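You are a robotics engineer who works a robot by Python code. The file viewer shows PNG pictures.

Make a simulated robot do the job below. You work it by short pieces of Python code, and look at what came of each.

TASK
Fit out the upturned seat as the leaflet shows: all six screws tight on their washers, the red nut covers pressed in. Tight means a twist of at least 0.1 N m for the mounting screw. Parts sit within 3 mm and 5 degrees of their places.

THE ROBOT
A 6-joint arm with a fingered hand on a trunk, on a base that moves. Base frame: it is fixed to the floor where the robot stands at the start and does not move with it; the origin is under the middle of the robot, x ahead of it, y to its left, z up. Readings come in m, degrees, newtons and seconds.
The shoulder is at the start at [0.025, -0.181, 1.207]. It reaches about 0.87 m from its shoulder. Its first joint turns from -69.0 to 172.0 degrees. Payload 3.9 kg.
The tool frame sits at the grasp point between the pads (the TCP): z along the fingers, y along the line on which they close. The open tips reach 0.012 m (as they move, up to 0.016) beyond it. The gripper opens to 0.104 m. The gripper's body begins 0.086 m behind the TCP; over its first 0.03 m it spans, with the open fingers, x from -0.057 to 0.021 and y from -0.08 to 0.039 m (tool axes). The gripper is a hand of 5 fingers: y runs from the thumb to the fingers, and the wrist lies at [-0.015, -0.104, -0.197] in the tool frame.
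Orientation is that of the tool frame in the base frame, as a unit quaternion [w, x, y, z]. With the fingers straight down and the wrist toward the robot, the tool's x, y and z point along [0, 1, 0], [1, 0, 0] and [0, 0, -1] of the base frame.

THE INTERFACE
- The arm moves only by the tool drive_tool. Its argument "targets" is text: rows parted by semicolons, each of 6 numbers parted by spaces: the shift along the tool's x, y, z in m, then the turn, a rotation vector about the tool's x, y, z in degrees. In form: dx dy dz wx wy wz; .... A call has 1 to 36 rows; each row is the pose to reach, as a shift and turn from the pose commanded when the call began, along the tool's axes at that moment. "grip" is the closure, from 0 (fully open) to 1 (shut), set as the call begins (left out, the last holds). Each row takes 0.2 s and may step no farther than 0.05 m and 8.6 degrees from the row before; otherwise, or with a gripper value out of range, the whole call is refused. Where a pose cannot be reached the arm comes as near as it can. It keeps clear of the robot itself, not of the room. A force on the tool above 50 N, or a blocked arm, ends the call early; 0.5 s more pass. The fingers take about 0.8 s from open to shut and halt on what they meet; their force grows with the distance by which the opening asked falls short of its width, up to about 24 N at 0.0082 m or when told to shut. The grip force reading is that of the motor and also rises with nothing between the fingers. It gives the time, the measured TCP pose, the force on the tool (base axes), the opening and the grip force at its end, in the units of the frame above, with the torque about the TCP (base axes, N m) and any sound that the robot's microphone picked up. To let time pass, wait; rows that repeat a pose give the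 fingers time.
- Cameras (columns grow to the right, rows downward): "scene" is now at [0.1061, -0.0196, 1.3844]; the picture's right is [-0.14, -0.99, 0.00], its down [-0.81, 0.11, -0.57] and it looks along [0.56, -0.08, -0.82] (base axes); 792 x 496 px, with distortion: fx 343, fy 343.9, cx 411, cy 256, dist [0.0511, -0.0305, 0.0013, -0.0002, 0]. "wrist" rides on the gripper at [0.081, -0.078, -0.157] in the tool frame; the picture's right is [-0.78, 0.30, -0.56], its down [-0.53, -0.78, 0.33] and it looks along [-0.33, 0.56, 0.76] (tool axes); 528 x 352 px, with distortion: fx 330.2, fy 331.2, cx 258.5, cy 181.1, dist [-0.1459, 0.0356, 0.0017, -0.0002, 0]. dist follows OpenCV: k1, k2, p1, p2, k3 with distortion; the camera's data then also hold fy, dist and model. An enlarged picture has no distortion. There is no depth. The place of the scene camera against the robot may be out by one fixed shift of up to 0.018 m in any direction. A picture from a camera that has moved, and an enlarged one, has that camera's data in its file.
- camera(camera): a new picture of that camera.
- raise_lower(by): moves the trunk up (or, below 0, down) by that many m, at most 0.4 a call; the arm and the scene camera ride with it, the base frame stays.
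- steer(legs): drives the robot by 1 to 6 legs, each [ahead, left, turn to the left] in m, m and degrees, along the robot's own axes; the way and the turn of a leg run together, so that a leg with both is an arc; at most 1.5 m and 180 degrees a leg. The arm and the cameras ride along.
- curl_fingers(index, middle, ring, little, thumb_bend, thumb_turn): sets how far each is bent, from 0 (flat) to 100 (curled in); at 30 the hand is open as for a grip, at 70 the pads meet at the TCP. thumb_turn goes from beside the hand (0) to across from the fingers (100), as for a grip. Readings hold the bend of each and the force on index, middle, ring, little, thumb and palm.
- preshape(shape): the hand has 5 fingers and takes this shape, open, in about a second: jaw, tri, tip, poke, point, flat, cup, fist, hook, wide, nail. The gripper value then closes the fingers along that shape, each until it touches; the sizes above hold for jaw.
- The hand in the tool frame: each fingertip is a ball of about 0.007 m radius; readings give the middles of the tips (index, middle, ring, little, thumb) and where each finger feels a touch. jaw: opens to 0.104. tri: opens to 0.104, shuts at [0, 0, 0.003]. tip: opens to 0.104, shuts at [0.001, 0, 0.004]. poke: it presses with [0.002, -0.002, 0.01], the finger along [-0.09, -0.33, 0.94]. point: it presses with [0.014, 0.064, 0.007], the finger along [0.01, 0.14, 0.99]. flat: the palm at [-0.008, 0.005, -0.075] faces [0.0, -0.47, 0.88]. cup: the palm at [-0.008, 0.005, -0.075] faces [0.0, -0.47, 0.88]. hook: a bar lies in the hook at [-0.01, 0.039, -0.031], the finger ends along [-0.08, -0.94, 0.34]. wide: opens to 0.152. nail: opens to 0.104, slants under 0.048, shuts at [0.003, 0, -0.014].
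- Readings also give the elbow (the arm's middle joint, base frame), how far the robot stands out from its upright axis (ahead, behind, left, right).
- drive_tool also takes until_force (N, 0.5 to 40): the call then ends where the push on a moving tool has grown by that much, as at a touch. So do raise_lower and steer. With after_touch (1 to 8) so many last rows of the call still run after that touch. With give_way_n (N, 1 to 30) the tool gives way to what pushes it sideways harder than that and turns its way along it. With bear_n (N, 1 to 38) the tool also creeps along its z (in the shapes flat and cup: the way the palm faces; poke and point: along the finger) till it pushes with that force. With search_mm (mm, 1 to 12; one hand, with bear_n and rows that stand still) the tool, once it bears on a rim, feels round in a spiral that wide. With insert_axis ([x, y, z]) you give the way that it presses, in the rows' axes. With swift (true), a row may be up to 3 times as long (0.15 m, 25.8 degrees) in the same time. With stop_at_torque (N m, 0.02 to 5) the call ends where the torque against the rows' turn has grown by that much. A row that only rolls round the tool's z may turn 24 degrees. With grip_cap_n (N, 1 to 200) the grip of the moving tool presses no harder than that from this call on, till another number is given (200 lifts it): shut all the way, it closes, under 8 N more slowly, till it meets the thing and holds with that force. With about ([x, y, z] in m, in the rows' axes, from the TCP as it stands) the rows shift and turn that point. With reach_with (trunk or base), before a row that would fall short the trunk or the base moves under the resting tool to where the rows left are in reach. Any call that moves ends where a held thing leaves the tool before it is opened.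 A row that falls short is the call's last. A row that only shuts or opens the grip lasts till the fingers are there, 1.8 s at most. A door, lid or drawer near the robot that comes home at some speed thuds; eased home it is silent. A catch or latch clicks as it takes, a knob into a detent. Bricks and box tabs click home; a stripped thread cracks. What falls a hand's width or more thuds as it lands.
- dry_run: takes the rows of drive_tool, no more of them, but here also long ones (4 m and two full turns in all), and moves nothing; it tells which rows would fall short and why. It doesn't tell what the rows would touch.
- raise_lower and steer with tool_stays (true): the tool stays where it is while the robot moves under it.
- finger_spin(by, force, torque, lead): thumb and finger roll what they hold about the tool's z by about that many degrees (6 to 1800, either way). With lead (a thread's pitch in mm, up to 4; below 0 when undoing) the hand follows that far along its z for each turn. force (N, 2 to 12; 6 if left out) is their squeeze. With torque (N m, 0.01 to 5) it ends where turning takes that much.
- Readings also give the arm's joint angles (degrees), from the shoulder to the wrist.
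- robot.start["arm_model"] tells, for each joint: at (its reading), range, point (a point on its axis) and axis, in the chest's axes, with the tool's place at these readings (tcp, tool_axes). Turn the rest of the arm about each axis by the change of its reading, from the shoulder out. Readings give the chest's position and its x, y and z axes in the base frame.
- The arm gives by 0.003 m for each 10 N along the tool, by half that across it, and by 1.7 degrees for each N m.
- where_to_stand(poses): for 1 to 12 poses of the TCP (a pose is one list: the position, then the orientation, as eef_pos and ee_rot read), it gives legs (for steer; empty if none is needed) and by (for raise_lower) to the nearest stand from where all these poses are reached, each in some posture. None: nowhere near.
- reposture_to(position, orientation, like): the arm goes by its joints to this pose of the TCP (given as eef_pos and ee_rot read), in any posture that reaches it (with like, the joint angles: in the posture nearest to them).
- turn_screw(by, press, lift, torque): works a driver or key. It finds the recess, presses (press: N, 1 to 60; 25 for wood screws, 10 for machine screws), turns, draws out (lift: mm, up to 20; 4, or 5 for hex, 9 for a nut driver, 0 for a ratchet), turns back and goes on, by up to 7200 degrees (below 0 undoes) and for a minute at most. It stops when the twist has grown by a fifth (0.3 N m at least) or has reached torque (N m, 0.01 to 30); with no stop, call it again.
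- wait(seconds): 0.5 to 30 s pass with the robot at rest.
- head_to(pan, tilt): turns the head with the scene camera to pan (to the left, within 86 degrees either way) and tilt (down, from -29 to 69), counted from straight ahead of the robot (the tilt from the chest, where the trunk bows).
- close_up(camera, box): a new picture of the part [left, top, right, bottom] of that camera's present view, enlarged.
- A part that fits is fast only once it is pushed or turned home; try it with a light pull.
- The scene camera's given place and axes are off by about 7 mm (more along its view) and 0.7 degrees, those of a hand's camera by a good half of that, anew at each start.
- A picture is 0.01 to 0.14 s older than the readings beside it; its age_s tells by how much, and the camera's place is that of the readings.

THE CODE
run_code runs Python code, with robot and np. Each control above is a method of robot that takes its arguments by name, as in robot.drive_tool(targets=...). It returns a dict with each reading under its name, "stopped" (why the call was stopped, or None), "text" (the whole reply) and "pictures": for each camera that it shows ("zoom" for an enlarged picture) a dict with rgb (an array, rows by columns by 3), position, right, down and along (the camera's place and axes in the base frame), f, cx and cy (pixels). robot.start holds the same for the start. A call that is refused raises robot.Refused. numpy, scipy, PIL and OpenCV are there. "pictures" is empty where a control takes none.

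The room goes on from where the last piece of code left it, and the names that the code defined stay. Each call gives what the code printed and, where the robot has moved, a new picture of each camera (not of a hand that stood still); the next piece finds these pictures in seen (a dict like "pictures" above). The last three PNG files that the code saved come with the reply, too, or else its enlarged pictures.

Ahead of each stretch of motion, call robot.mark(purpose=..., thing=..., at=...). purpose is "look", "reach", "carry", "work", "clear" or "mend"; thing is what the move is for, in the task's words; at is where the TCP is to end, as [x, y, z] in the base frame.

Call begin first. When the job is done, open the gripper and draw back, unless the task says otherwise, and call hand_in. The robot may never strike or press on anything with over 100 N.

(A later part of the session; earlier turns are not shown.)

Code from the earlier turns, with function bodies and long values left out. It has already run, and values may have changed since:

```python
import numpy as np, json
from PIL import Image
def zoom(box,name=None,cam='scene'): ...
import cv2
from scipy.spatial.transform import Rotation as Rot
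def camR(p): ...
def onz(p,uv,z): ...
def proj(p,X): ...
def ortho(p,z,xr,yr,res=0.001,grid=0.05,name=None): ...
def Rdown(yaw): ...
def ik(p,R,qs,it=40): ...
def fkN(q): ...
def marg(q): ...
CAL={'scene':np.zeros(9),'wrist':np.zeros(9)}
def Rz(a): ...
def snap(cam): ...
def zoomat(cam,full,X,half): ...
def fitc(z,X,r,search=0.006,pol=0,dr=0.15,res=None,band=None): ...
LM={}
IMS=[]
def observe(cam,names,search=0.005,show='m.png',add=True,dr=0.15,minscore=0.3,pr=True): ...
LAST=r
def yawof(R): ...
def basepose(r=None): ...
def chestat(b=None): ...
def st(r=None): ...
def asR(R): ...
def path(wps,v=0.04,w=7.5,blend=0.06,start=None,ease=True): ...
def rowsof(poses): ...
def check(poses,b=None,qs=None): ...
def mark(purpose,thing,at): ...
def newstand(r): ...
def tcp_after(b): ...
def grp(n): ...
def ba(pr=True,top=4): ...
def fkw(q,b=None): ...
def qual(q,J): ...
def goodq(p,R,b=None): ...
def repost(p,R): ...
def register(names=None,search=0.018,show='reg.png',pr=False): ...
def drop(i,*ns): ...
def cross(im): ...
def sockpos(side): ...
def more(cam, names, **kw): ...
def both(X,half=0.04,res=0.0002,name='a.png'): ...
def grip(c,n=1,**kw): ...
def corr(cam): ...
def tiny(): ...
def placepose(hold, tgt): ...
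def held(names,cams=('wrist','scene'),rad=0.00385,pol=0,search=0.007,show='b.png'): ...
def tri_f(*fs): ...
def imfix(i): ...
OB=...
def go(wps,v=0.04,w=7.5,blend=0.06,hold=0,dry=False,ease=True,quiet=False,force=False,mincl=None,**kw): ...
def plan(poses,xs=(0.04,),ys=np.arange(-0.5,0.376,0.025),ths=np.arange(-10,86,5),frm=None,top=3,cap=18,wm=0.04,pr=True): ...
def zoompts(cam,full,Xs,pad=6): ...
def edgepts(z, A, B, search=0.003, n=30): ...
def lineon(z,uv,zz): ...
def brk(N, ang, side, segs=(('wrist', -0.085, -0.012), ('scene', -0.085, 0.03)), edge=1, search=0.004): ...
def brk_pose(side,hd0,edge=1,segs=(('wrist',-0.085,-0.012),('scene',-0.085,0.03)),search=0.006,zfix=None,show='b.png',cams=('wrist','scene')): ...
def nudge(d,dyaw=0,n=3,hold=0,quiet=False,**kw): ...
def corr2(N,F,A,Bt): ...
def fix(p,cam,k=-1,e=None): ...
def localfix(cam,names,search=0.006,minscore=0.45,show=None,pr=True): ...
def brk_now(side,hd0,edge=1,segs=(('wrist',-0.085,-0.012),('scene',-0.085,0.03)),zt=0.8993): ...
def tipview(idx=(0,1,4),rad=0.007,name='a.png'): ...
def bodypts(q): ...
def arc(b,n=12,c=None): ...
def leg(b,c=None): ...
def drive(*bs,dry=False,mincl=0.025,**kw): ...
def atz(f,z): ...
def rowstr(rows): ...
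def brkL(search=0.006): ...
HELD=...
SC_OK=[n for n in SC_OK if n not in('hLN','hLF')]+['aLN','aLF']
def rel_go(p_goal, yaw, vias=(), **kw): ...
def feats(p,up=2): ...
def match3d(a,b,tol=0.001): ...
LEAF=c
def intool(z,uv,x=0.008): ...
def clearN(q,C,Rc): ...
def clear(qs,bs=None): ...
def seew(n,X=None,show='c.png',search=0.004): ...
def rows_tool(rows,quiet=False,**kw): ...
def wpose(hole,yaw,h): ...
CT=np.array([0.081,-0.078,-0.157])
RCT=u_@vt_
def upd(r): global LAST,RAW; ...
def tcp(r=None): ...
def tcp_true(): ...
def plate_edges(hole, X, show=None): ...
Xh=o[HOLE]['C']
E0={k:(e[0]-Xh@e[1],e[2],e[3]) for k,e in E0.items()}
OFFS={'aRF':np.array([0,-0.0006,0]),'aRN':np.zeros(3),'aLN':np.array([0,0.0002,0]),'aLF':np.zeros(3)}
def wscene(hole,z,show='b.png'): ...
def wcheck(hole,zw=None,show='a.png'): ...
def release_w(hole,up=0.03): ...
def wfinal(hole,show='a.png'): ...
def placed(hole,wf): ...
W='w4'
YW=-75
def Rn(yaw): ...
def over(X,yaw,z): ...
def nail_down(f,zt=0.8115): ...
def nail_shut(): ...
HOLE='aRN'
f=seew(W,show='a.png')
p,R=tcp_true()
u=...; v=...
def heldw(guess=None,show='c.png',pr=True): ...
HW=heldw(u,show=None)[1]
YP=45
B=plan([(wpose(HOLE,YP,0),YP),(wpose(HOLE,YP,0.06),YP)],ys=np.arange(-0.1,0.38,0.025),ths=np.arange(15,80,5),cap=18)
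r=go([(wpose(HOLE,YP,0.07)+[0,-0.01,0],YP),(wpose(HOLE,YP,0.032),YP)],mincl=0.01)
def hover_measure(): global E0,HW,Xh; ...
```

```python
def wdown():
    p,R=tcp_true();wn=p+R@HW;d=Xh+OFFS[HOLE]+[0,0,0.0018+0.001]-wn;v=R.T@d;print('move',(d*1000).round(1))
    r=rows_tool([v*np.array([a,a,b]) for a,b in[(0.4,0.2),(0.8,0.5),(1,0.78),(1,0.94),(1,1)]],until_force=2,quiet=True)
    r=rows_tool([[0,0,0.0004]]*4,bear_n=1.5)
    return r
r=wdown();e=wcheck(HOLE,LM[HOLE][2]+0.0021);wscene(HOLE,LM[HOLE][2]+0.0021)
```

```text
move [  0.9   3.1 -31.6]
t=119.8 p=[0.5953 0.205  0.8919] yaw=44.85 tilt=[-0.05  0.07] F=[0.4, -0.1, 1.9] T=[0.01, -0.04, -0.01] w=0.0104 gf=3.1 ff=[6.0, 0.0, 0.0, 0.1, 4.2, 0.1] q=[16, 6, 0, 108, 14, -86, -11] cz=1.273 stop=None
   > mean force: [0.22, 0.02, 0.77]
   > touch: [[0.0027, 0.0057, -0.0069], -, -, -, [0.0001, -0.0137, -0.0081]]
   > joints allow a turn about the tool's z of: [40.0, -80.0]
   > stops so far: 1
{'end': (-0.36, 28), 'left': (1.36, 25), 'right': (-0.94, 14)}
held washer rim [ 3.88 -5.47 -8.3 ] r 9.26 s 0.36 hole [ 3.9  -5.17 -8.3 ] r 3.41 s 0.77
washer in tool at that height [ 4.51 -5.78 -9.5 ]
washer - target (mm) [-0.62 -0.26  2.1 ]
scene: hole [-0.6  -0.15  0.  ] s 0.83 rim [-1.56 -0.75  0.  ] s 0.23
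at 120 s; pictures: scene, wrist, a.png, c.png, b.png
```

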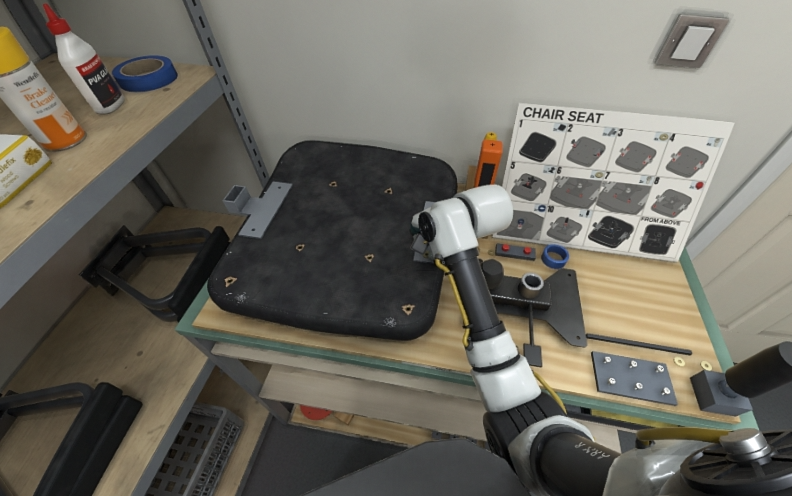

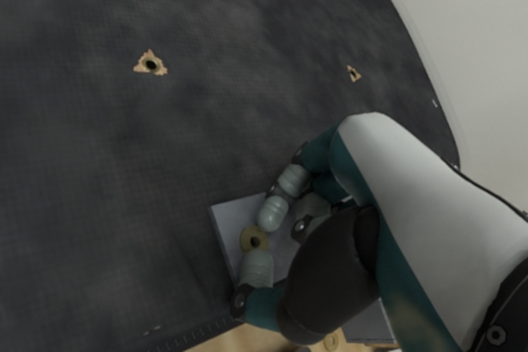

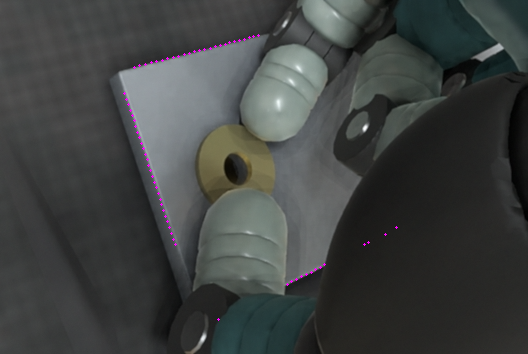

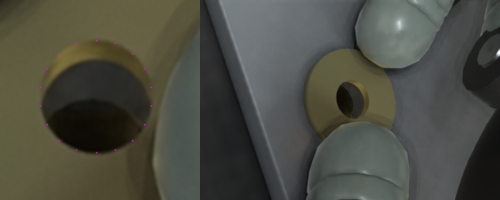

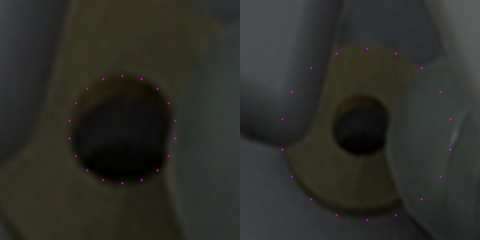

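```python
wf=release_w(HOLE)
```

```text
t=121.6 p=[0.5955 0.2056 0.8914] yaw=44.86 tilt=[-0.08  0.09] F=[-0.1, 0.9, 0.8] T=[0.01, -0.01, 0.02] w=0.0274 gf=0.1 ff=[0.8, 0.0, 0.0, 0.0, 0.0, 0.0] q=[16, 6, 0, 108, 14, -86, -11] cz=1.273 stop=None
   > mean force: [0.16, -0.1, 1.11]
   > touch: [[0.0059, 0.0171, -0.0068], -, -, -, -]
   > joints allow a turn about the tool's z of: [40.0, -80.0]
   > stops so far: 1
t=122.6 p=[0.596  0.2051 0.9204] yaw=44.90 tilt=[-0.11  0.  ] F=[0.3, -0.5, 0.1] T=[-0.01, -0.01, 0.01] w=0.0269 gf=0.1 ff=[0.1, 0.1, 0.1, 0.0, 0.0, 0.1] q=[18, 6, 0, 110, 14, -91, -10] cz=1.273 stop=None
   > joints allow a turn about the tool's z of: [40.0, -70.0]
   > stops so far: 1
wrist washer - target: hole [-0.75 -0.24] s 0.96 rim [-0.81 -0.23] s 0.72
scene washer - target: hole [-0.61 -0.15] s 0.95 rim [-0.67 -0.17] s 0.74
at 123 s; pictures: scene, wrist, a.png
```

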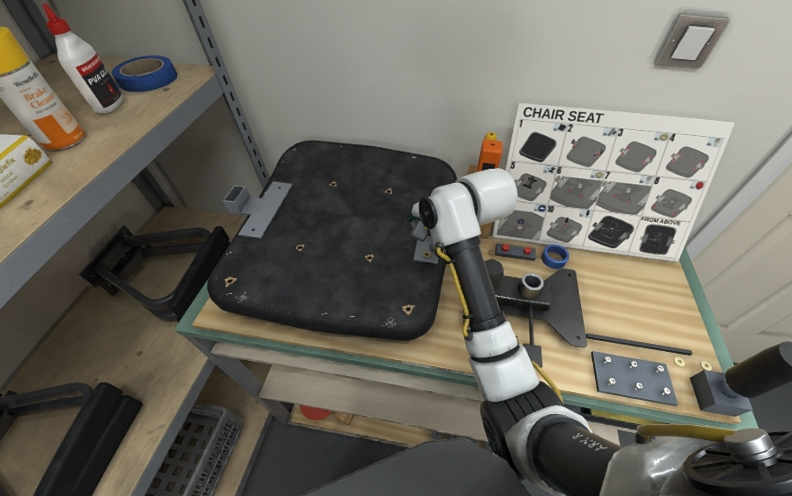

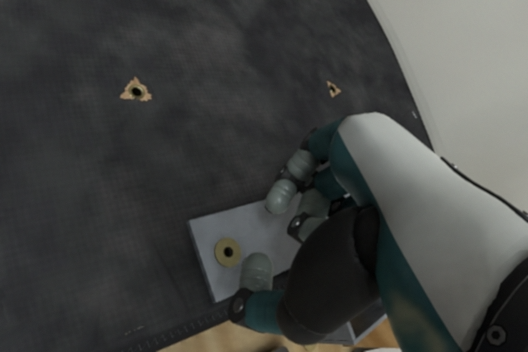

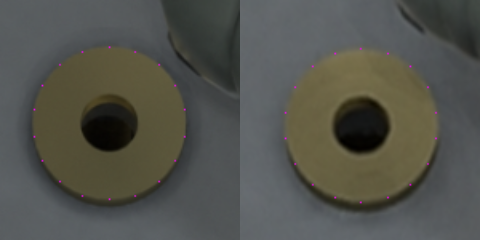

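```python
placed(HOLE,wf)
localfix('scene',['s1','s2','s3','s4','s5','s6','kN','kF','cR','mRN'],0.003,0.6)
fs=snap('scene');z=fix(zoom([655,325,792,425],'a.png'),'scene')
for zz in(0.985,0.993,1.0):
    print(zz,[onz(imfix(i),uv,zz)[:2].round(4).tolist() for i,uv in[(0,(507,204)),(1,(692,302)),(4,(589,273))]])
im=imfix(6);Image.fromarray(np.hstack([ortho(imfix(8),0.816,(0.42,0.54),(-0.39,-0.24),0.0003,0.01),ortho(fs,0.816,(0.42,0.54),(-0.39,-0.24),0.0003,0.01)])).save('b.png')
```

```text
localfix scene ['s1', 's2', 's3', 's4', 's5', 's6', 'kN', 'kF', 'cR', 'mRN'] e/sig [-0.4 -0.  -0.5  0.4 -1.  -0.4] max res 0.6
0.985 [[0.4291, -0.3353], [0.4238, -0.3381], [0.4291, -0.3407]]
0.993 [[0.4227, -0.3295], [0.4185, -0.3311], [0.4235, -0.3357]]
1.0 [[0.4171, -0.3243], [0.4138, -0.3249], [0.4187, -0.3314]]
at 123 s; pictures: a.png, b.png
```

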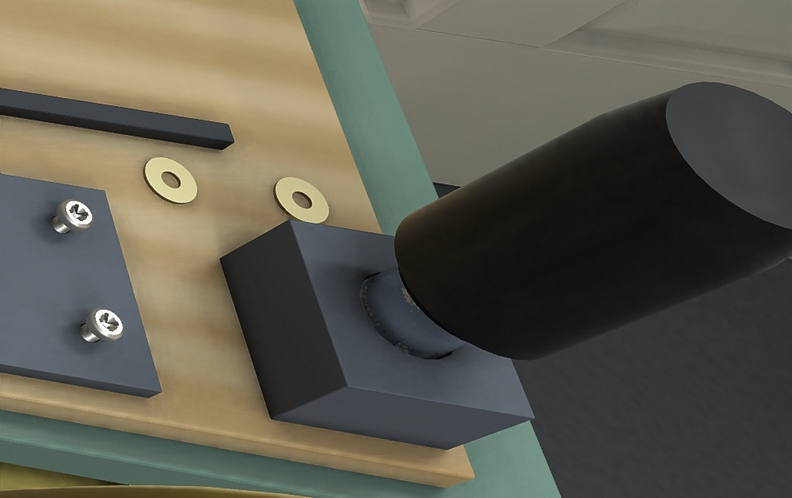

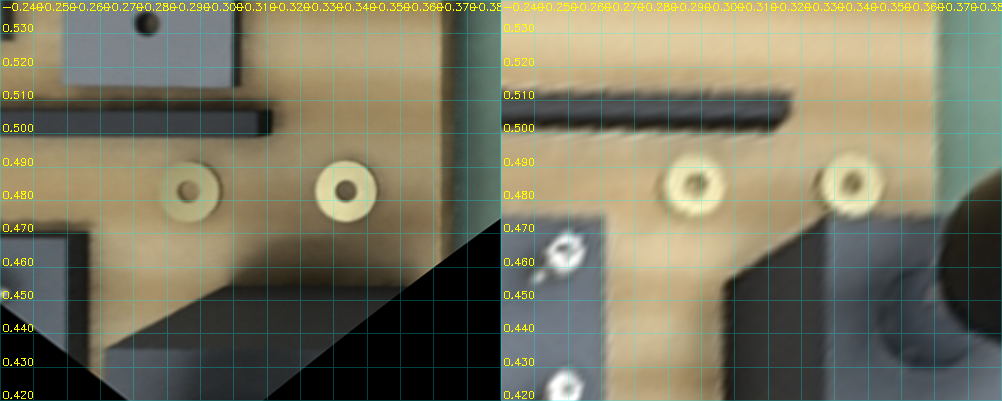

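```python
def boxpts(hw,hh,z0,z1): return np.array([[a*hw,b*hh,c] for a in(-1,1) for b in(-1,1) for c in(z0,z1)])
EDG=[(0,1),(2,3),(4,5),(6,7),(0,2),(1,3),(4,6),(5,7),(0,4),(1,5),(2,6),(3,7)]
def camover(sv,wv,box,half=45,k=5):
    X=wv['position']+box@camR(wv).T;c=proj(sv,X.mean(0))[0];l,t=int(c[0]-half),int(c[1]-half)
    M=np.array([[k,0,-k*l],[0,k,-k*t]],float);im=cv2.warpAffine(np.ascontiguousarray(sv['rgb']),M,(2*half*k,2*half*k),flags=cv2.INTER_CUBIC);uv=(proj(sv,X)-[l,t])*k
    im=np.clip(im.astype(float)*1.5,0,255).astype(np.uint8)
    for a,b in EDG: cv2.line(im,tuple(uv[a].astype(int)),tuple(uv[b].astype(int)),(255,0,255),1)
    return im
print([(i,im['cam'][0],im['k']) for i,im in enumerate(IMS)])
bx=boxpts(0.018,0.014,-0.026,0.0)
Image.fromarray(np.hstack([camover(imfix(7),imfix(6),bx,36),camover(imfix(9),imfix(8),bx,36),camover(imfix(27),imfix(26),bx,36)])).save('a.png')
```

```text
[(0, 's', 0), (1, 's', 1), (2, 'w', 1), (3, 'w', 1), (4, 's', 2), (5, 'w', 2), (6, 'w', 2), (7, 's', 2), (8, 'w', 2), (9, 's', 2), (10, 's', 3), (11, 'w', 3), (12, 's', 3), (13, 'w', 3), (14, 's', 3), (15, 'w', 3), (16, 's', 3), (17, 'w', 3), (18, 's', 3), (19, 's', 4), (20, 'w', 4), (21, 's', 4), (22, 's', 5), (23, 's', 5), (24, 's', 6), (25, 'w', 6), (26, 'w', 6), (27, 's', 6), (28, 's', 7), (29, 's', 8), (30, 's', 9)]
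at 123 s; pictures: a.png
```

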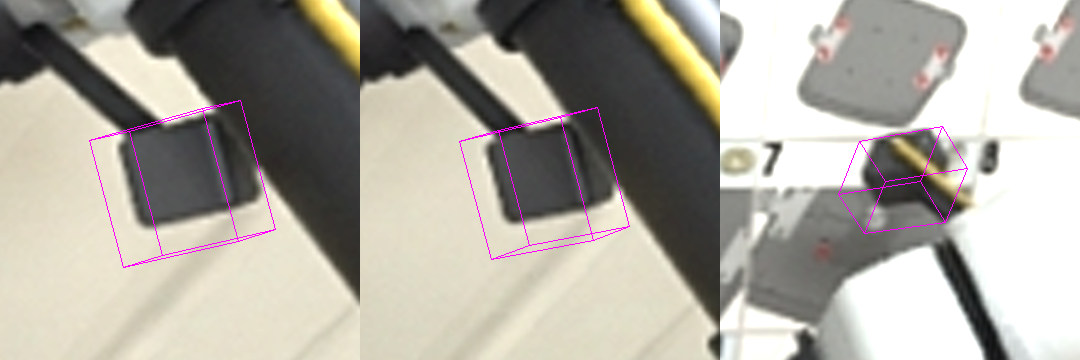

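```python
OB.pop('column');OB['stand']=((0.396,-0.366,0.8),(0.4545,-0.308,0.852))
CYL={'column':(0.4255,-0.337,0.0245,0.991)}
HANDPTS=[((0.004,0.026,-0.08),0.018),((-0.02,0.02,-0.085),0.02),((-0.04,0.012,-0.09),0.018),((0.002,-0.012,-0.105),0.021),((-0.036,-0.015,-0.112),0.021),((0.002,-0.045,-0.09),0.021),((-0.015,-0.04,-0.125),0.036)]
def bodypts(q):
    p,R,J,P=fkN(np.atleast_2d(q));S=[];rad=[];nm=[]
    def seg(a,b,r0,r1,n,name):
        for t in np.linspace(0,1,n): S.append(a+(b-a)*t);rad.append(r0+(r1-r0)*t);nm.append(name)
    a5=J[:,3:,3]/0.2;wc=P[:,3]+a5*0.205
    seg(P[:,1],P[:,2],0.06,0.066,8,'upper');seg(P[:,2],P[:,3],0.068,0.06,4,'elbow');seg(P[:,3],wc,0.052,0.042,8,'fore');seg(wc,P[:,4],0.05,0.05,2,'wrist');seg(P[:,5],P[:,5],0.042,0.042,1,'wrist')
    for x,r in HANDPTS: c=p+R@np.array(x,float);seg(c,c,r,r,1,'hand')
    c=p+R@np.array([0.0856,-0.086,-0.168]);seg(c,c,0.021,0.021,1,'cam');seg(c,P[:,5],0.008,0.008,4,'cam')
    for x,r in HELD: c=p+R@np.array(x,float);seg(c,c,r,r,1,'held')
    return np.stack(S,1),np.array(rad),nm
def clearN(q,C,Rc):
    S,rad,nm=bodypts(q);W=np.einsum('nij,nkj->nki',Rc,S)+C[:,None];out=[]
    sd=lambda d:np.linalg.norm(np.maximum(d,0),axis=2)+np.minimum(d.max(2),0)-rad
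    for k,(lo,hi) in OB.items(): out.append(sd(np.maximum(np.array(lo)-W,W-np.array(hi))))
    for k,(x,y,r,t) in CYL.items(): out.append(sd(np.stack([np.hypot(W[...,0]-x,W[...,1]-y)-r,W[...,2]-t],-1)))
    out.append(sd(np.stack([(LEAF[0]+LEAF[1]*(W[...,2]-0.816)-W[...,0])*0.867,W[...,1]-0.06,-0.365-W[...,1],W[...,2]-1.10],-1)))
    return np.stack(out,1),nm
def clear(qs,bs=None,each=False):
    qs=np.atleast_2d(np.array(qs,float));Cs=[chestat(b) for b in (bs if bs is not None else [None]*len(qs))]
    d,nm=clearN(qs,np.array([c[0] for c in Cs]),np.array([c[1] for c in Cs]));i,j,k=np.unravel_index(d.argmin(),d.shape)
    if each: return {n:round(float(d[:,:,[m==n for m in nm]].min()),3) for n in dict.fromkeys(nm)}
    return d.min(),'%s-%s at step %d'%(nm[k],(list(OB)+list(CYL)+['leaflet'])[j],i)
for n,y in[('w6',92),('w5',94)]:
    print(n);P_=[(over(LM[n],y,0.808),Rn(y)),(over(LM[n],y,0.86),Rn(y)),(over(LM[n],y,0.93)+[0.03,0,0],Rn(y))]
    b=plan(P_,xs=(0.04,-0.01,-0.06,-0.11),ys=np.arange(-0.5,0.2,0.025),ths=np.arange(0,60,5),cap=16,wm=0.1,top=5)
    print(clear(goodq(*P_[0],b)[0],[b],each=True))
```

```text
w6
[ 0.04 -0.05 15.  ] margin 16 clr 0.031 [[1, 50, 0, 89, 88, -82, -81], [-1, 59, 0, 96, 96, -79, -75], [8, 62, 0, 96, 99, -86, -70]]
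[ 0.04  -0.075 15.   ] margin 16 clr 0.032 [[2, 48, 0, 92, 85, -83, -78], [0, 56, 0, 99, 92, -80, -71], [9, 59, 0, 99, 96, -87, -66]]
[ 0.04  -0.025 15.   ] margin 15 clr 0.031 [[1, 53, 0, 85, 91, -82, -85], [-2, 62, 0, 92, 99, -79, -79], [7, 65, 0, 92, 102, -86, -74]]
[-0.01 -0.1  20.  ] margin 16 clr 0.032 [[6, 47, 0, 85, 84, -83, -77], [4, 54, 0, 93, 90, -82, -71], [14, 56, 0, 92, 93, -89, -66]]
[-0.01  -0.075 20.   ] margin 16 clr 0.031 [[6, 49, 0, 82, 87, -82, -81], [3, 57, 0, 90, 94, -81, -75], [13, 59, 0, 89, 96, -89, -69]]
{'upper': 0.18, 'elbow': 0.1, 'fore': 0.031, 'wrist': 0.036, 'hand': 0.016, 'cam': 0.056}
w5
[ 0.04   0.175 20.   ] margin 10 clr 0.020 [[11, 60, 0, 44, 96, -94, -116], [-1, 71, 0, 57, 111, -90, -110], [7, 74, 0, 58, 111, -96, -104]]
[-0.01   0.125 25.   ] margin 10 clr 0.019 [[10, 61, 0, 47, 99, -90, -111], [-2, 71, 0, 59, 113, -86, -105], [7, 74, 0, 59, 111, -93, -99]]
[-0.06   0.075 30.   ] margin 9 clr 0.018 [[13, 60, 0, 45, 97, -88, -107], [1, 69, 0, 58, 111, -84, -100], [12, 72, 0, 56, 107, -93, -95]]
[-0.06  0.05 30.  ] margin 9 clr 0.018 [[7, 60, 0, 54, 100, -84, -102], [-3, 70, 0, 64, 113, -80, -96], [7, 73, 0, 63, 111, -88, -91]]
[-0.01  0.1  25.  ] margin 8 clr 0.019 [[3, 62, 0, 57, 103, -85, -105], [-7, 73, 0, 66, 117, -80, -101], [1, 77, 0, 66, 116, -87, -96]]
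{'upper': 0.142, 'elbow': 0.056, 'fore': 0.02, 'wrist': 0.02, 'hand': 0.016, 'cam': 0.012}
at 123 s; pictures: none, as the robot has not moved
```

```python
def qat(p,R,b=None,qs=None):
    c,Rc=chestat(b);q,n,P=ik(Rc.T@(np.array(p)-c),Rc.T@asR(R),LAST['joint angles'] if qs is None else qs,it=120);return q,n
def before(p,yaw,B):
    # pose to take now so that the hand is at p, yaw once the base stands at B
    c=basepose();Rr=Rz(np.radians(c[2]-B[2]));return Rr@(np.array(p)-[B[0],B[1],0])+[c[0],c[1],0],yaw+c[2]-B[2]
def sweep(p,yaw,*bs):
    q,n=qat(p,yaw);cs=[basepose()]+[np.array(b,float) for b in bs[:-1]];A=np.vstack([arc(b,20,c) for b,c in zip(bs,cs)])
    print(np.round(p,3),round(yaw),'q',q.round(),'err %.4f'%n,'qual %.0f'%qual(q[None],fkN(q[None])[2])[0],clear(np.tile(q,(len(A),1)),A))
B=(0.04,-0.03,15)
for pe,ye in[((0.56,-0.31,0.965),88),((0.58,-0.33,0.965),85),((0.55,-0.34,0.965),90)]:
    sweep(*before(pe,ye,B),B)
p1,y1=before((0.56,-0.33,0.965),88,B)
Q=go([(tcp()[0]+[0,-0.01,0.045],50),(p1,y1)],dry=True)
```

```text
[0.621 0.015 0.965] 103 q [ 22.  53.   0.  91.  89. -97. -63.] err 0.0000 qual 18 (np.float64(0.06293943870053977), 'elbow-column at step 11')
[0.646 0.    0.965] 100 q [ 26.  52.   0.  84.  86. -98. -65.] err 0.0001 qual 17 (np.float64(0.060712785593328863), 'elbow-column at step 11')
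[ 0.619 -0.017  0.965] 105 q [ 19.  58.   0.  89.  94. -96. -68.] err 0.0000 qual 18 (np.float64(0.07718280073024415), 'elbow-column at step 10')
rows 10, model err 0.0001, quality 17 (end 18), clearance 0.083 hand-sockR at step 0, end q [22, 56, 0, 89, 91, -97, -66]
every row is in reach
at 123 s; pictures: scene, wrist
```

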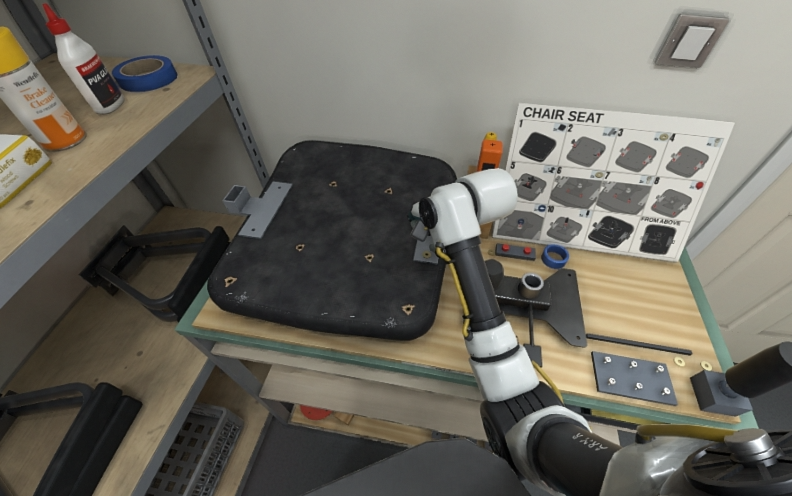

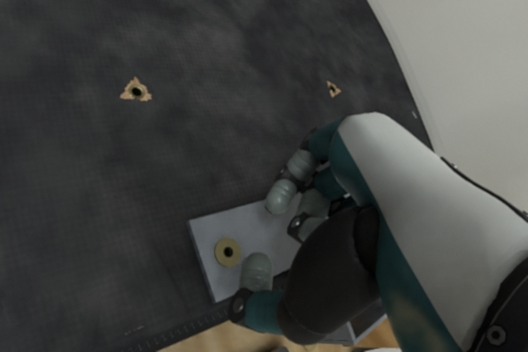

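```python
W='w6';YW=92;HOLE='aLF'
mark('reach','washer',over(LM[W],YW,0.809))
r=go([(tcp()[0]+[0,-0.01,0.045],50),(p1,y1)],quiet=True)
r=drive(B)
o=register(show=None);ba(pr=False)
r=go([(over(LM[W],YW,0.89)+[0.02,0,0],Rn(YW)),(over(LM[W],YW,0.836),Rn(YW))],v=0.03,blend=0.03,grip=0.735,mincl=0.01);print(r['fingertips'])
f=seew(W)
```

```text
sweep clearance 0.071 elbow-column at step 9, base max x 0.050, tcp x max 0.625 end [ 0.558 -0.331  0.965] yaw 88 | base [ 0.0379 -0.0264 14.8429]
t=127.5 p=[ 0.555  -0.3341  0.9648] yaw=87.67 tilt=[ 0.16 -0.12] F=[-0.2, 0.6, 0.3] T=[0.0, 0.01, -0.01] w=0.0269 gf=0.1 ff=[0.0, 0.0, 0.0, 0.0, 0.1, 0.1] q=[21, 56, 0, 91, 92, -96, -64] cz=1.272 stop=None
   > stops so far: 1
registered on 19/19: shift at base [-0.3 -0.8] mm, turn 0.20 deg, rms 0.24 mm; out: []
t=129.3 p=[ 0.4845 -0.3442  0.8356] yaw=91.92 tilt=[0.   1.14] F=[0.4, -0.7, 0.1] T=[0.04, 0.01, 0.02] w=0.0279 gf=0.2 ff=[0.0, 0.0, 0.1, 0.0, 0.0, 0.1] q=[-1, 57, 0, 92, 94, -80, -79] cz=1.272 stop=None
   > joints allow a turn about the tool's z of: [40.0, -30.0]
   > stops so far: 1
[[0.0019, 0.0209, -0.0133], [-0.008, -0.0031, -0.0479], [-0.0246, -0.0077, -0.0548], [-0.0371, -0.0081, -0.0616], [0.0028, -0.0214, -0.015]]
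washer [ 0.4829 -0.3461  0.8172] r 9.02 s 0.55 hole d [-0.03  0.02  0.  ] r 3.37 s 0.79 in tool [ 1.7  -2.19 18.41]
at 129 s; pictures: scene, wrist, c.png
```

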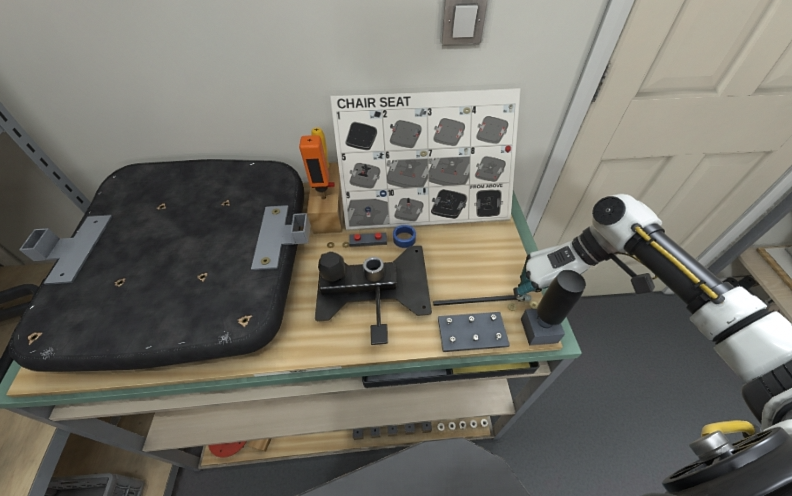

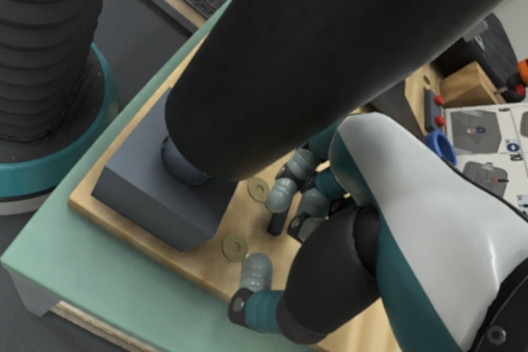

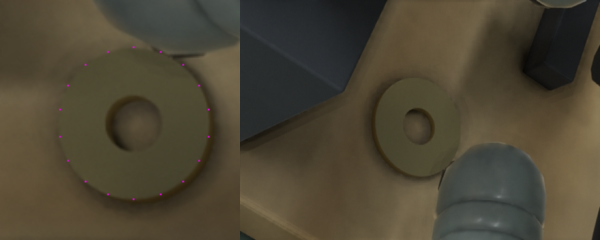

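```python
r=nail_down(f);f=seew(W,show='a.png')
p,R=tcp_true();v=R.T@(f['C']-p)
if abs(v[0]-0.0025)<0.002 and abs(v[1]+0.001)<0.003 and min(r['finger forces'][0],r['finger forces'][4])>0.3:
    if nail_shut(): v,u=heldw()
```

```text
t=131.4 p=[ 0.4858 -0.3434  0.8082] yaw=91.81 tilt=[-0.08  1.08] F=[0.6, 0.8, -0.5] T=[0.03, 0.0, -0.01] w=0.0279 gf=0.1 ff=[0.1, 0.1, 0.1, 0.0, 0.0, 0.0] q=[1, 52, 0, 88, 90, -82, -82] cz=1.272 stop=None
   > mean force: [-0.5, -0.21, 0.05]
   > joints allow a turn about the tool's z of: [200.0, -40.0]
   > stops so far: 1
washer [ 0.4825 -0.3448  0.8172] r 8.98 s 0.80 hole d [-0.    0.01  0.  ] r 3.36 s 0.95 in tool [ 3.31 -1.09 -8.98]
at 131 s; pictures: scene, wrist, a.png
```

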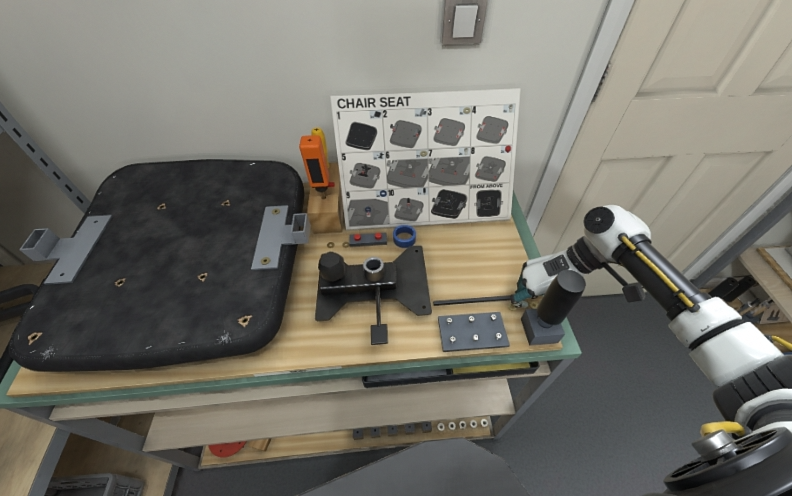

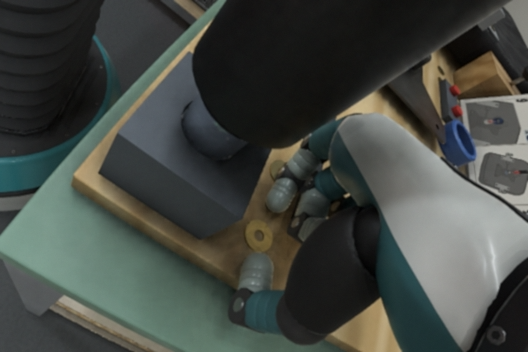

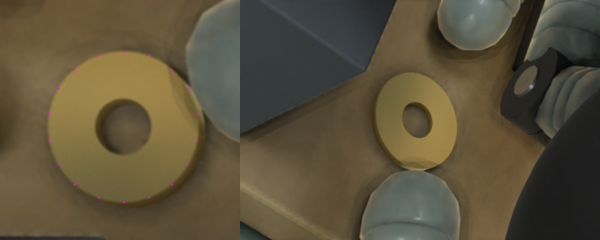

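```python
r=rows_tool([[0,0,0.0005]]*4,bear_n=3)
if min(r['finger forces'][0],r['finger forces'][4])>0.3:
    if nail_shut(): v,u=heldw()
tiny()
```

```text
t=132.4 p=[ 0.4864 -0.3446  0.8071] yaw=91.93 tilt=[0.06 1.06] F=[1.5, -0.2, 3.6] T=[-0.05, 0.01, 0.01] w=0.0281 gf=0.0 ff=[0.8, 0.1, 0.0, 0.0, 2.6, 0.0] q=[2, 52, 0, 87, 90, -82, -82] cz=1.272 stop=None
   > mean force: [0.17, -0.21, 3.12]
   > touch: [[0.0064, 0.0172, -0.0064], -, -, -, [0.0002, -0.0224, -0.008]]
   > joints allow a turn about the tool's z of: [200.0, -40.0]
   > stops so far: 1
t=133.6 p=[ 0.4869 -0.3451  0.8082] yaw=91.90 tilt=[0.14 1.22] F=[1.4, 2.4, 4.2] T=[-0.02, 0.01, 0.01] w=0.0137 gf=0.3 ff=[4.0, 0.0, 0.0, 0.1, 0.7, 0.0] q=[2, 52, 0, 87, 90, -82, -82] cz=1.272 stop=None
   > mean force: [0.12, 0.85, 3.07]
   > touch: [[0.007, 0.0054, -0.0069], -, -, -, [0.0016, -0.0166, -0.0079]]
   > joints allow a turn about the tool's z of: [200.0, -40.0]
   > stops so far: 1
t=134.9 p=[ 0.4855 -0.3451  0.8349] yaw=91.92 tilt=[0.05 1.13] F=[0.5, -0.3, -0.6] T=[-0.03, 0.03, -0.01] w=0.0104 gf=2.7 ff=[3.7, 0.1, 0.0, 0.0, 3.7, 0.0] q=[-1, 57, 0, 92, 94, -80, -79] cz=1.272 stop=None
   > touch: [[0.0036, 0.0041, -0.0069], -, -, -, [0.0021, -0.0132, -0.0082]]
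   > joints allow a turn about the tool's z of: [40.0, -30.0]
   > stops so far: 1
held washer rim [ 3.99 -4.06 -8.34] r 8.98 s 0.34 hole [ 3.98 -4.11 -8.34] r 3.42 s 0.64
at 135 s; pictures: scene, wrist, c.png, m.png
```

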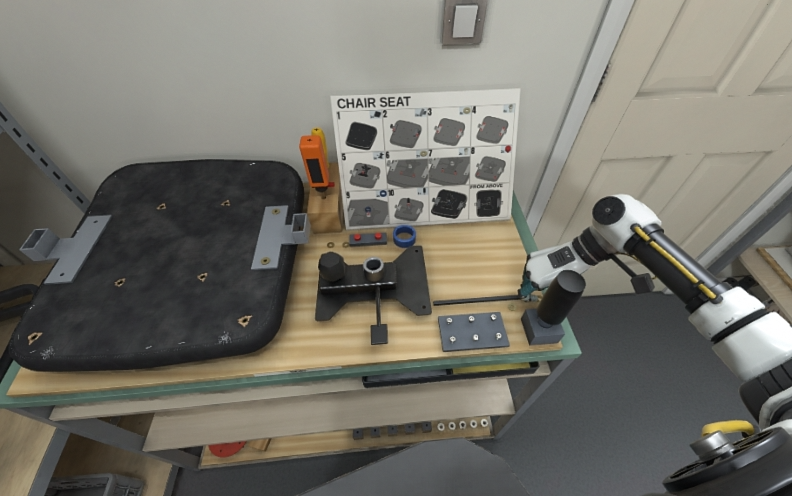

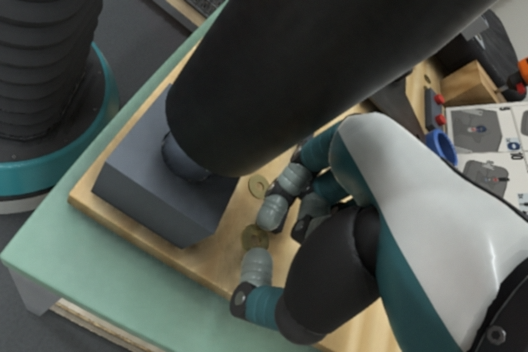

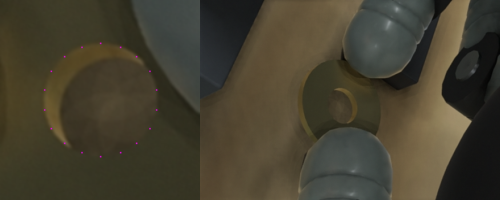

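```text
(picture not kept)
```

```python
HW=u.copy();YP=60
B=plan([(wpose(HOLE,YP,0),YP),(wpose(HOLE,YP,0.06),YP)],ys=np.arange(0.1,0.38,0.025),ths=np.arange(30,80,5),cap=20)
r=go([(tcp()[0]+[0.012,0,0.045],None),(np.array([0.56,-0.33,0.975]),88)],v=0.035,mincl=0.01,quiet=True)
r=drive(tuple(B))
o=register(show=None);ba(pr=False)
r=go([(wpose(HOLE,YP,0.075)+[-0.02,-0.05,0],YP),(wpose(HOLE,YP,0.032),YP)],mincl=0.01)
hover_measure()
```

```text
[ 0.04   0.325 45.   ] margin 23 clr 0.107 [[52, 11, 0, 46, 22, -64, -26], [54, 12, 0, 55, 21, -73, -22]]
[ 0.04  0.3  50.  ] margin 26 clr 0.107 [[51, 15, 0, 48, 23, -64, -22], [52, 16, 0, 56, 22, -73, -19]]
[ 0.04  0.35 40.  ] margin 20 clr 0.107 [[54, 8, 0, 44, 22, -64, -29], [55, 8, 0, 53, 21, -74, -25]]
sweep clearance 0.065 hand-drivers at step 12, base max x 0.062, tcp x max 0.657 end [0.645 0.325 0.974] yaw 118 | base [ 0.0433  0.3288 44.9366]
t=139.6 p=[0.6481 0.334  0.9744] yaw=118.56 tilt=[-0.08  0.03] F=[-0.2, 0.2, -0.1] T=[-0.02, 0.04, -0.02] w=0.0103 gf=2.8 ff=[3.5, 0.1, 0.1, 0.0, 3.5, 0.1] q=[24, 55, 0, 90, 90, -98, -63] cz=1.272 stop=None
   > touch: [[0.0005, 0.0026, -0.0072], -, -, -, [0.0024, -0.0133, -0.0067]]
   > stops so far: 1
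registered on 10/10: shift at base [-0.8  0.9] mm, turn -0.11 deg, rms 0.13 mm; out: []
t=142.9 p=[0.7351 0.5838 0.9232] yaw=60.02 tilt=[ 0.04 -0.23] F=[0.7, 0.3, 0.2] T=[0.02, 0.02, 0.03] w=0.0097 gf=5.3 ff=[6.3, 0.0, 0.0, 0.0, 6.2, 0.0] q=[50, 12, 0, 57, 22, -72, -22] cz=1.272 stop=None
   > touch: [[-0.0005, 0.004, -0.0074], -, -, -, [0.0018, -0.0134, -0.0062]]
   > joints allow a turn about the tool's z of: [90.0, -20.0]
   > stops so far: 1
held washer rim [ 4.12 -4.69 -8.3 ] r 9.44 s 0.41 hole [ 3.88 -4.11 -8.3 ] r 3.40 s 0.70
aLF [0.7317 0.5831 0.8993] d(mm)=[0.35 1.12] r=3.69 s=0.96
{'end': (18.4, 13, 0.07), 'left': (24.75, 39, 0.06), 'right': (24.82, 31, 0.07)}
at 143 s; pictures: scene, wrist, c.png, b.png, a.png
```

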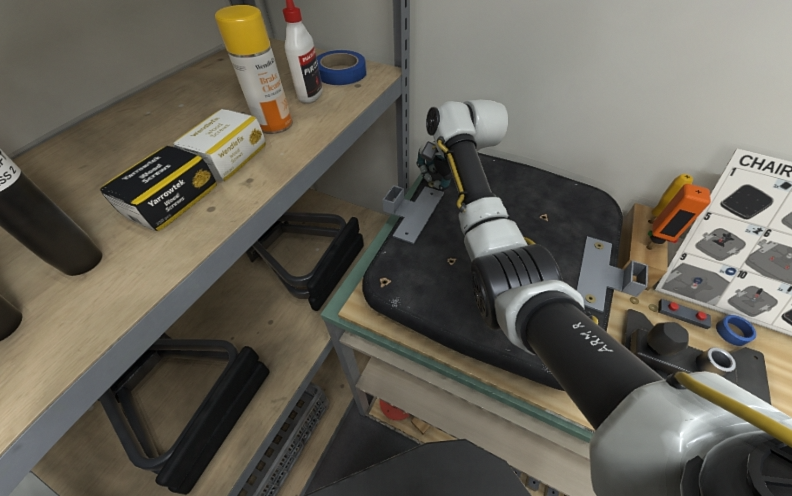

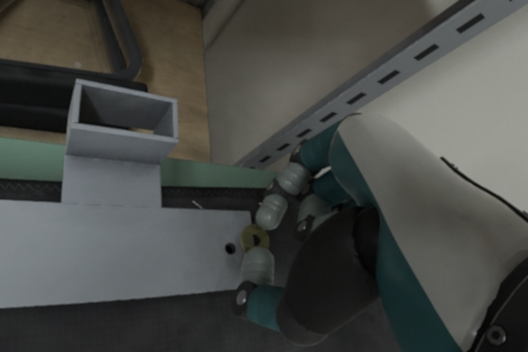

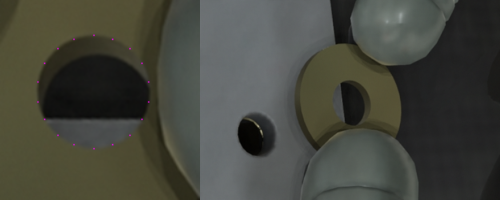

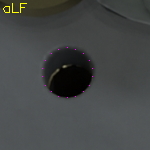

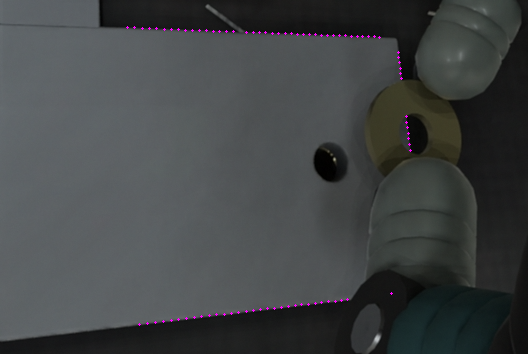

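```python
def bear(n,rows=4,tries=3,minf=0.6):
    for i in range(tries):
        r=rows_tool([[0,0,0.0004]]*rows,bear_n=n,quiet=True)
        if r['force'][2]>minf*n and r.get('mean force',r['force'])[2]>0.2*n: break
    st(r);return r
def wdown():
    c=CT+RCT@CAL['wrist'][3:6];H=c+(HW-c)*(-0.0093-c[2])/(HW[2]-c[2])
    p,R=tcp_true();wn=p+R@H;d=Xh+OFFS[HOLE]+[0,0,0.0018+0.0012]-wn;v=R.T@d;print('move',(d*1000).round(1))
    r=rows_tool([v*np.array([a,a,b]) for a,b in[(0.4,0.2),(0.8,0.5),(1,0.78),(1,0.94),(1,1)]],until_force=2,quiet=True)
    return bear(1.5)
r=wdown();e=wcheck(HOLE,LM[HOLE][2]+0.002,show=None);wscene(HOLE,LM[HOLE][2]+0.002)
```

```text
move [  2.7   1.  -30.2]
t=147.2 p=[0.7394 0.5847 0.8925] yaw=60.13 tilt=[ 0.04 -0.04] F=[0.8, 0.3, 2.8] T=[0.07, 0.01, 0.02] w=0.0096 gf=5.2 ff=[9.0, 0.0, 0.0, 0.0, 6.6, 0.0] q=[50, 12, 0, 50, 22, -66, -24] cz=1.272 stop=None
   > mean force: [0.37, 0.71, 2.01]
   > touch: [[0.0024, 0.0049, -0.0073], -, -, -, [0.0012, -0.0133, -0.0067]]
   > joints allow a turn about the tool's z of: [80.0, -20.0]
   > stops so far: 1
{'end': (1.11, 27), 'left': (0.05, 35), 'right': (0.39, 23)}
held washer rim [ 3.82 -4.58 -8.3 ] r 9.24 s 0.32 hole [ 3.73 -4.17 -8.3 ] r 3.38 s 0.81
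washer in tool at that height [ 4.01 -4.45 -8.85]
washer - target (mm) [ 0.93 -0.1   2.  ]
scene: hole [1.08 0.06 0.  ] s 0.68 rim [1.05 0.08 0.  ] s 0.27
at 147 s; pictures: scene, wrist, c.png, b.png
```

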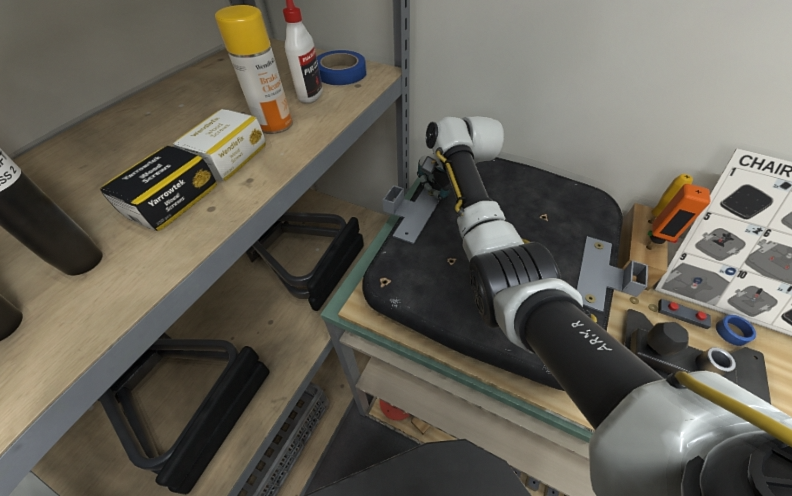

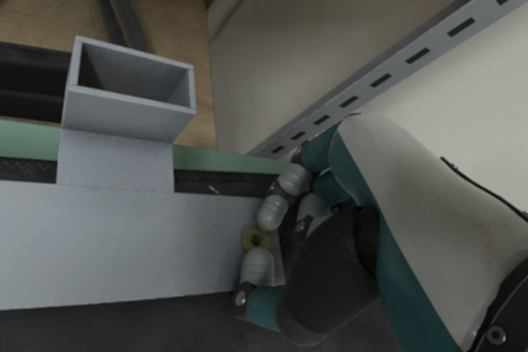

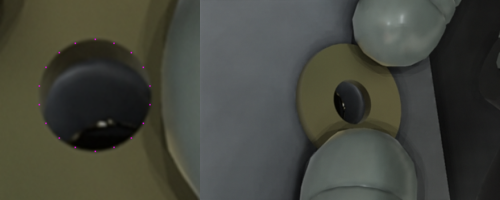

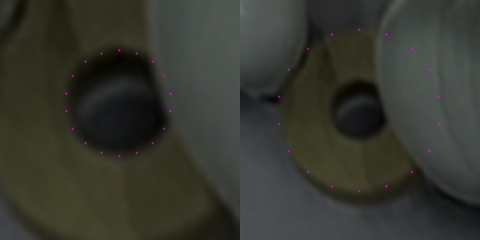

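```python
def wshift(e,gain=1.0):
    p,R=tcp_true();v=R.T@np.array([-e[0]*gain,-e[1]*gain,0.0006]);r=rows_tool([v*np.array([0.5,0.5,1]),v,v],quiet=True)
    return wcheck(HOLE,LM[HOLE][2]+0.002,show=None)
e=wshift(e,1.15)
if np.linalg.norm(e[:2])<0.00055: wf=release_w(HOLE)
```

```text
{'end': (1.03, 27), 'left': (0.15, 35), 'right': (0.28, 24)}
held washer rim [ 3.92 -4.01 -8.3 ] r 9.22 s 0.31 hole [ 3.83 -3.68 -8.3 ] r 3.38 s 0.83
washer in tool at that height [ 4.19 -4.04 -9.  ]
washer - target (mm) [0.62 0.02 2.  ]
at 148 s; pictures: scene, wrist, c.png
```

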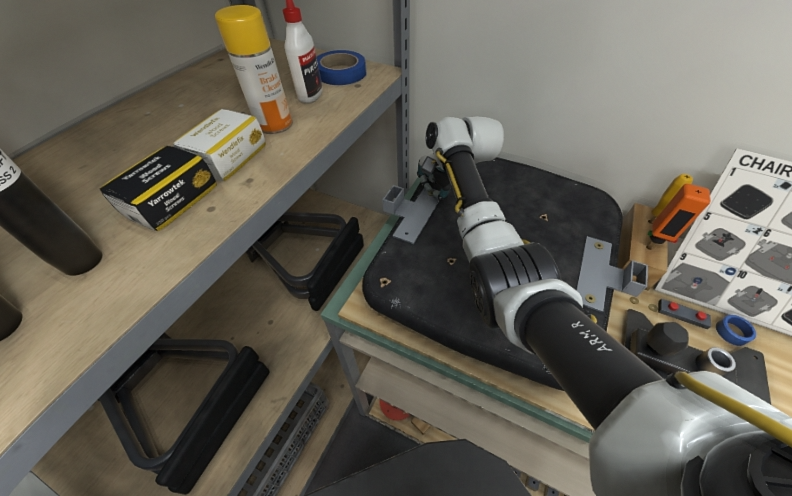

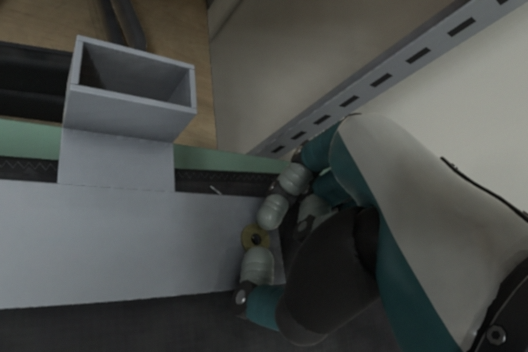

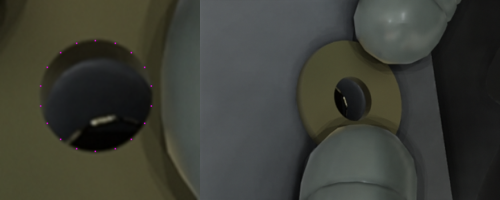

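```python
e=wshift(e,0.7)
if np.linalg.norm(e[:2])<0.0007: wf=release_w(HOLE)
```

```text
{'end': (0.05, 28), 'left': (-0.22, 34), 'right': (0.43, 22)}
held washer rim [ 3.93 -4.02 -8.3 ] r 9.23 s 0.32 hole [ 3.82 -3.68 -8.3 ] r 3.37 s 0.86
washer in tool at that height [ 4.47 -4.32 -9.56]
washer - target (mm) [-0.07  0.19  2.  ]
t=150.1 p=[0.7378 0.5846 0.8916] yaw=60.04 tilt=[-0.09 -0.18] F=[-0.2, 0.4, -0.2] T=[0.01, -0.04, -0.01] w=0.0282 gf=0.1 ff=[0.0, 0.0, 0.0, 0.0, 0.0, 0.0] q=[50, 11, 0, 51, 22, -66, -24] cz=1.272 stop=None
   > mean force: [-0.14, 0.03, 0.54]
   > joints allow a turn about the tool's z of: [80.0, -20.0]
   > stops so far: 1
t=151.2 p=[0.7374 0.586  0.9226] yaw=60.09 tilt=[ 0.07 -0.13] F=[-0.6, -0.4, 0.1] T=[0.01, 0.03, 0.01] w=0.0283 gf=0.0 ff=[0.1, 0.0, 0.0, 0.0, 0.1, 0.0] q=[51, 12, 0, 55, 21, -71, -23] cz=1.272 stop=None
   > joints allow a turn about the tool's z of: [90.0, -20.0]
   > stops so far: 1
wrist washer - target: hole [-0.16  0.17] s 0.98 rim [-0.22  0.13] s 0.75
scene washer - target: hole [0.   0.37] s 0.93 rim [0.02 0.34] s 0.82
at 151 s; pictures: scene, wrist, c.png, a.png
```

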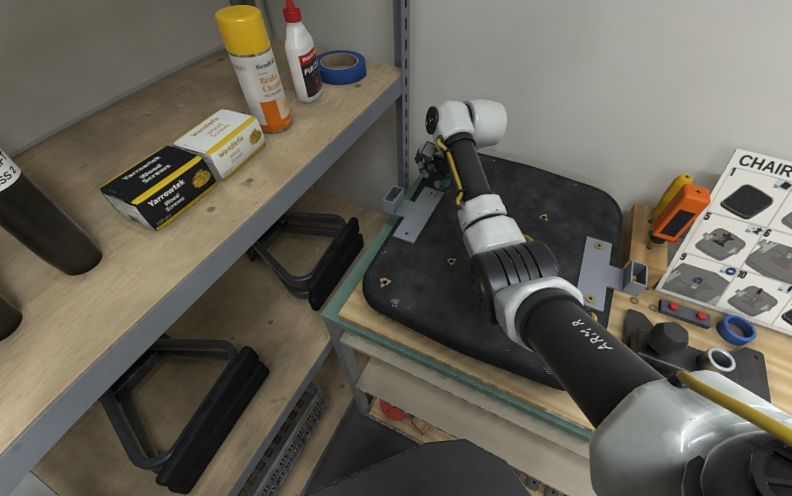

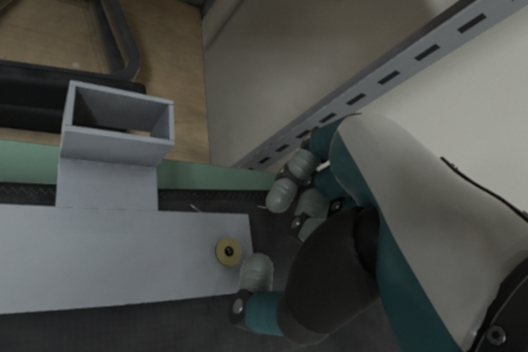

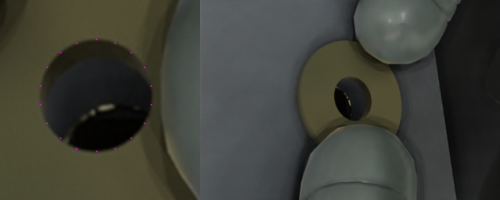

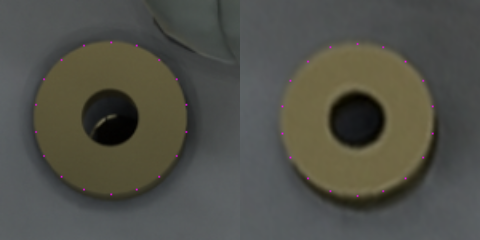

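```python
placed(HOLE,wf)
W='w5';YW=93;HOLE='aLN'
P_=[(over(LM[W],YW,0.808),Rn(YW)),(over(LM[W],YW,0.836),Rn(YW)),(over(LM[W],YW,0.89)+[0.02,0.01,0],Rn(YW))]
B=tuple(plan(P_,xs=(0.05,0.03,0.0),ys=np.arange(-0.05,0.25,0.025),ths=np.arange(8,32,2),cap=14,wm=0.15,top=5))
for P1 in P_: q,m=goodq(*P1,B);print(q.round(),round(m),clear(q,[B],each=True))
p1,y1=before((0.57,-0.20,0.965),90,B);sweep(p1,y1,B)
Q=go([(tcp()[0]+[-0.01,-0.02,0.05],62),(p1,y1)],dry=True);tiny()
```

```text
[ 0.    0.15 24.  ] margin 10 clr 0.019 [[11, 61, 0, 43, 98, -91, -114], [3, 67, 0, 52, 107, -89, -109], [2, 73, 0, 58, 113, -89, -103]]
[ 0.03   0.175 20.   ] margin 10 clr 0.019 [[13, 60, 0, 43, 95, -94, -116], [6, 65, 0, 52, 104, -92, -111], [4, 71, 0, 59, 109, -92, -104]]
[ 0.03   0.175 22.   ] margin 9 clr 0.019 [[7, 63, 0, 45, 101, -91, -116], [-1, 68, 0, 52, 110, -89, -112], [-4, 76, 0, 59, 118, -88, -106]]
[ 0.05   0.175 18.   ] margin 10 clr 0.019 [[7, 61, 0, 52, 100, -91, -113], [0, 67, 0, 58, 107, -89, -109], [-1, 73, 0, 64, 113, -89, -103]]
[ 0.     0.125 24.   ] margin 10 clr 0.019 [[2, 63, 0, 54, 105, -86, -108], [-4, 69, 0, 60, 112, -83, -105], [-5, 75, 0, 65, 118, -83, -100]]
[  11.   61.    0.   43.   98.  -91. -114.] 11 {'upper': 0.145, 'elbow': 0.059, 'fore': 0.02, 'wrist': 0.019, 'hand': 0.015, 'cam': 0.012}
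[   3.   67.    0.   52.  107.  -89. -109.] 12 {'upper': 0.163, 'elbow': 0.083, 'fore': 0.046, 'wrist': 0.019, 'hand': 0.015, 'cam': 0.013}
[   2.   73.    0.   58.  113.  -89. -103.] 11 {'upper': 0.181, 'elbow': 0.116, 'fore': 0.098, 'wrist': 0.05, 'hand': 0.035, 'cam': 0.047}
[0.7   0.205 0.965] 111 q [ 18.  68.   0.  71. 101. -93. -80.] err 0.0000 qual 14 (np.float64(0.02995810004907313), 'hand-drivers at step 2')
rows 12, model err 0.0001, quality 14 (end 14), clearance 0.041 wrist-drivers at step 11, end q [18, 68, 0, 71, 101, -93, -80]
every row is in reach
at 151 s; pictures: scene, wrist, m.png
```

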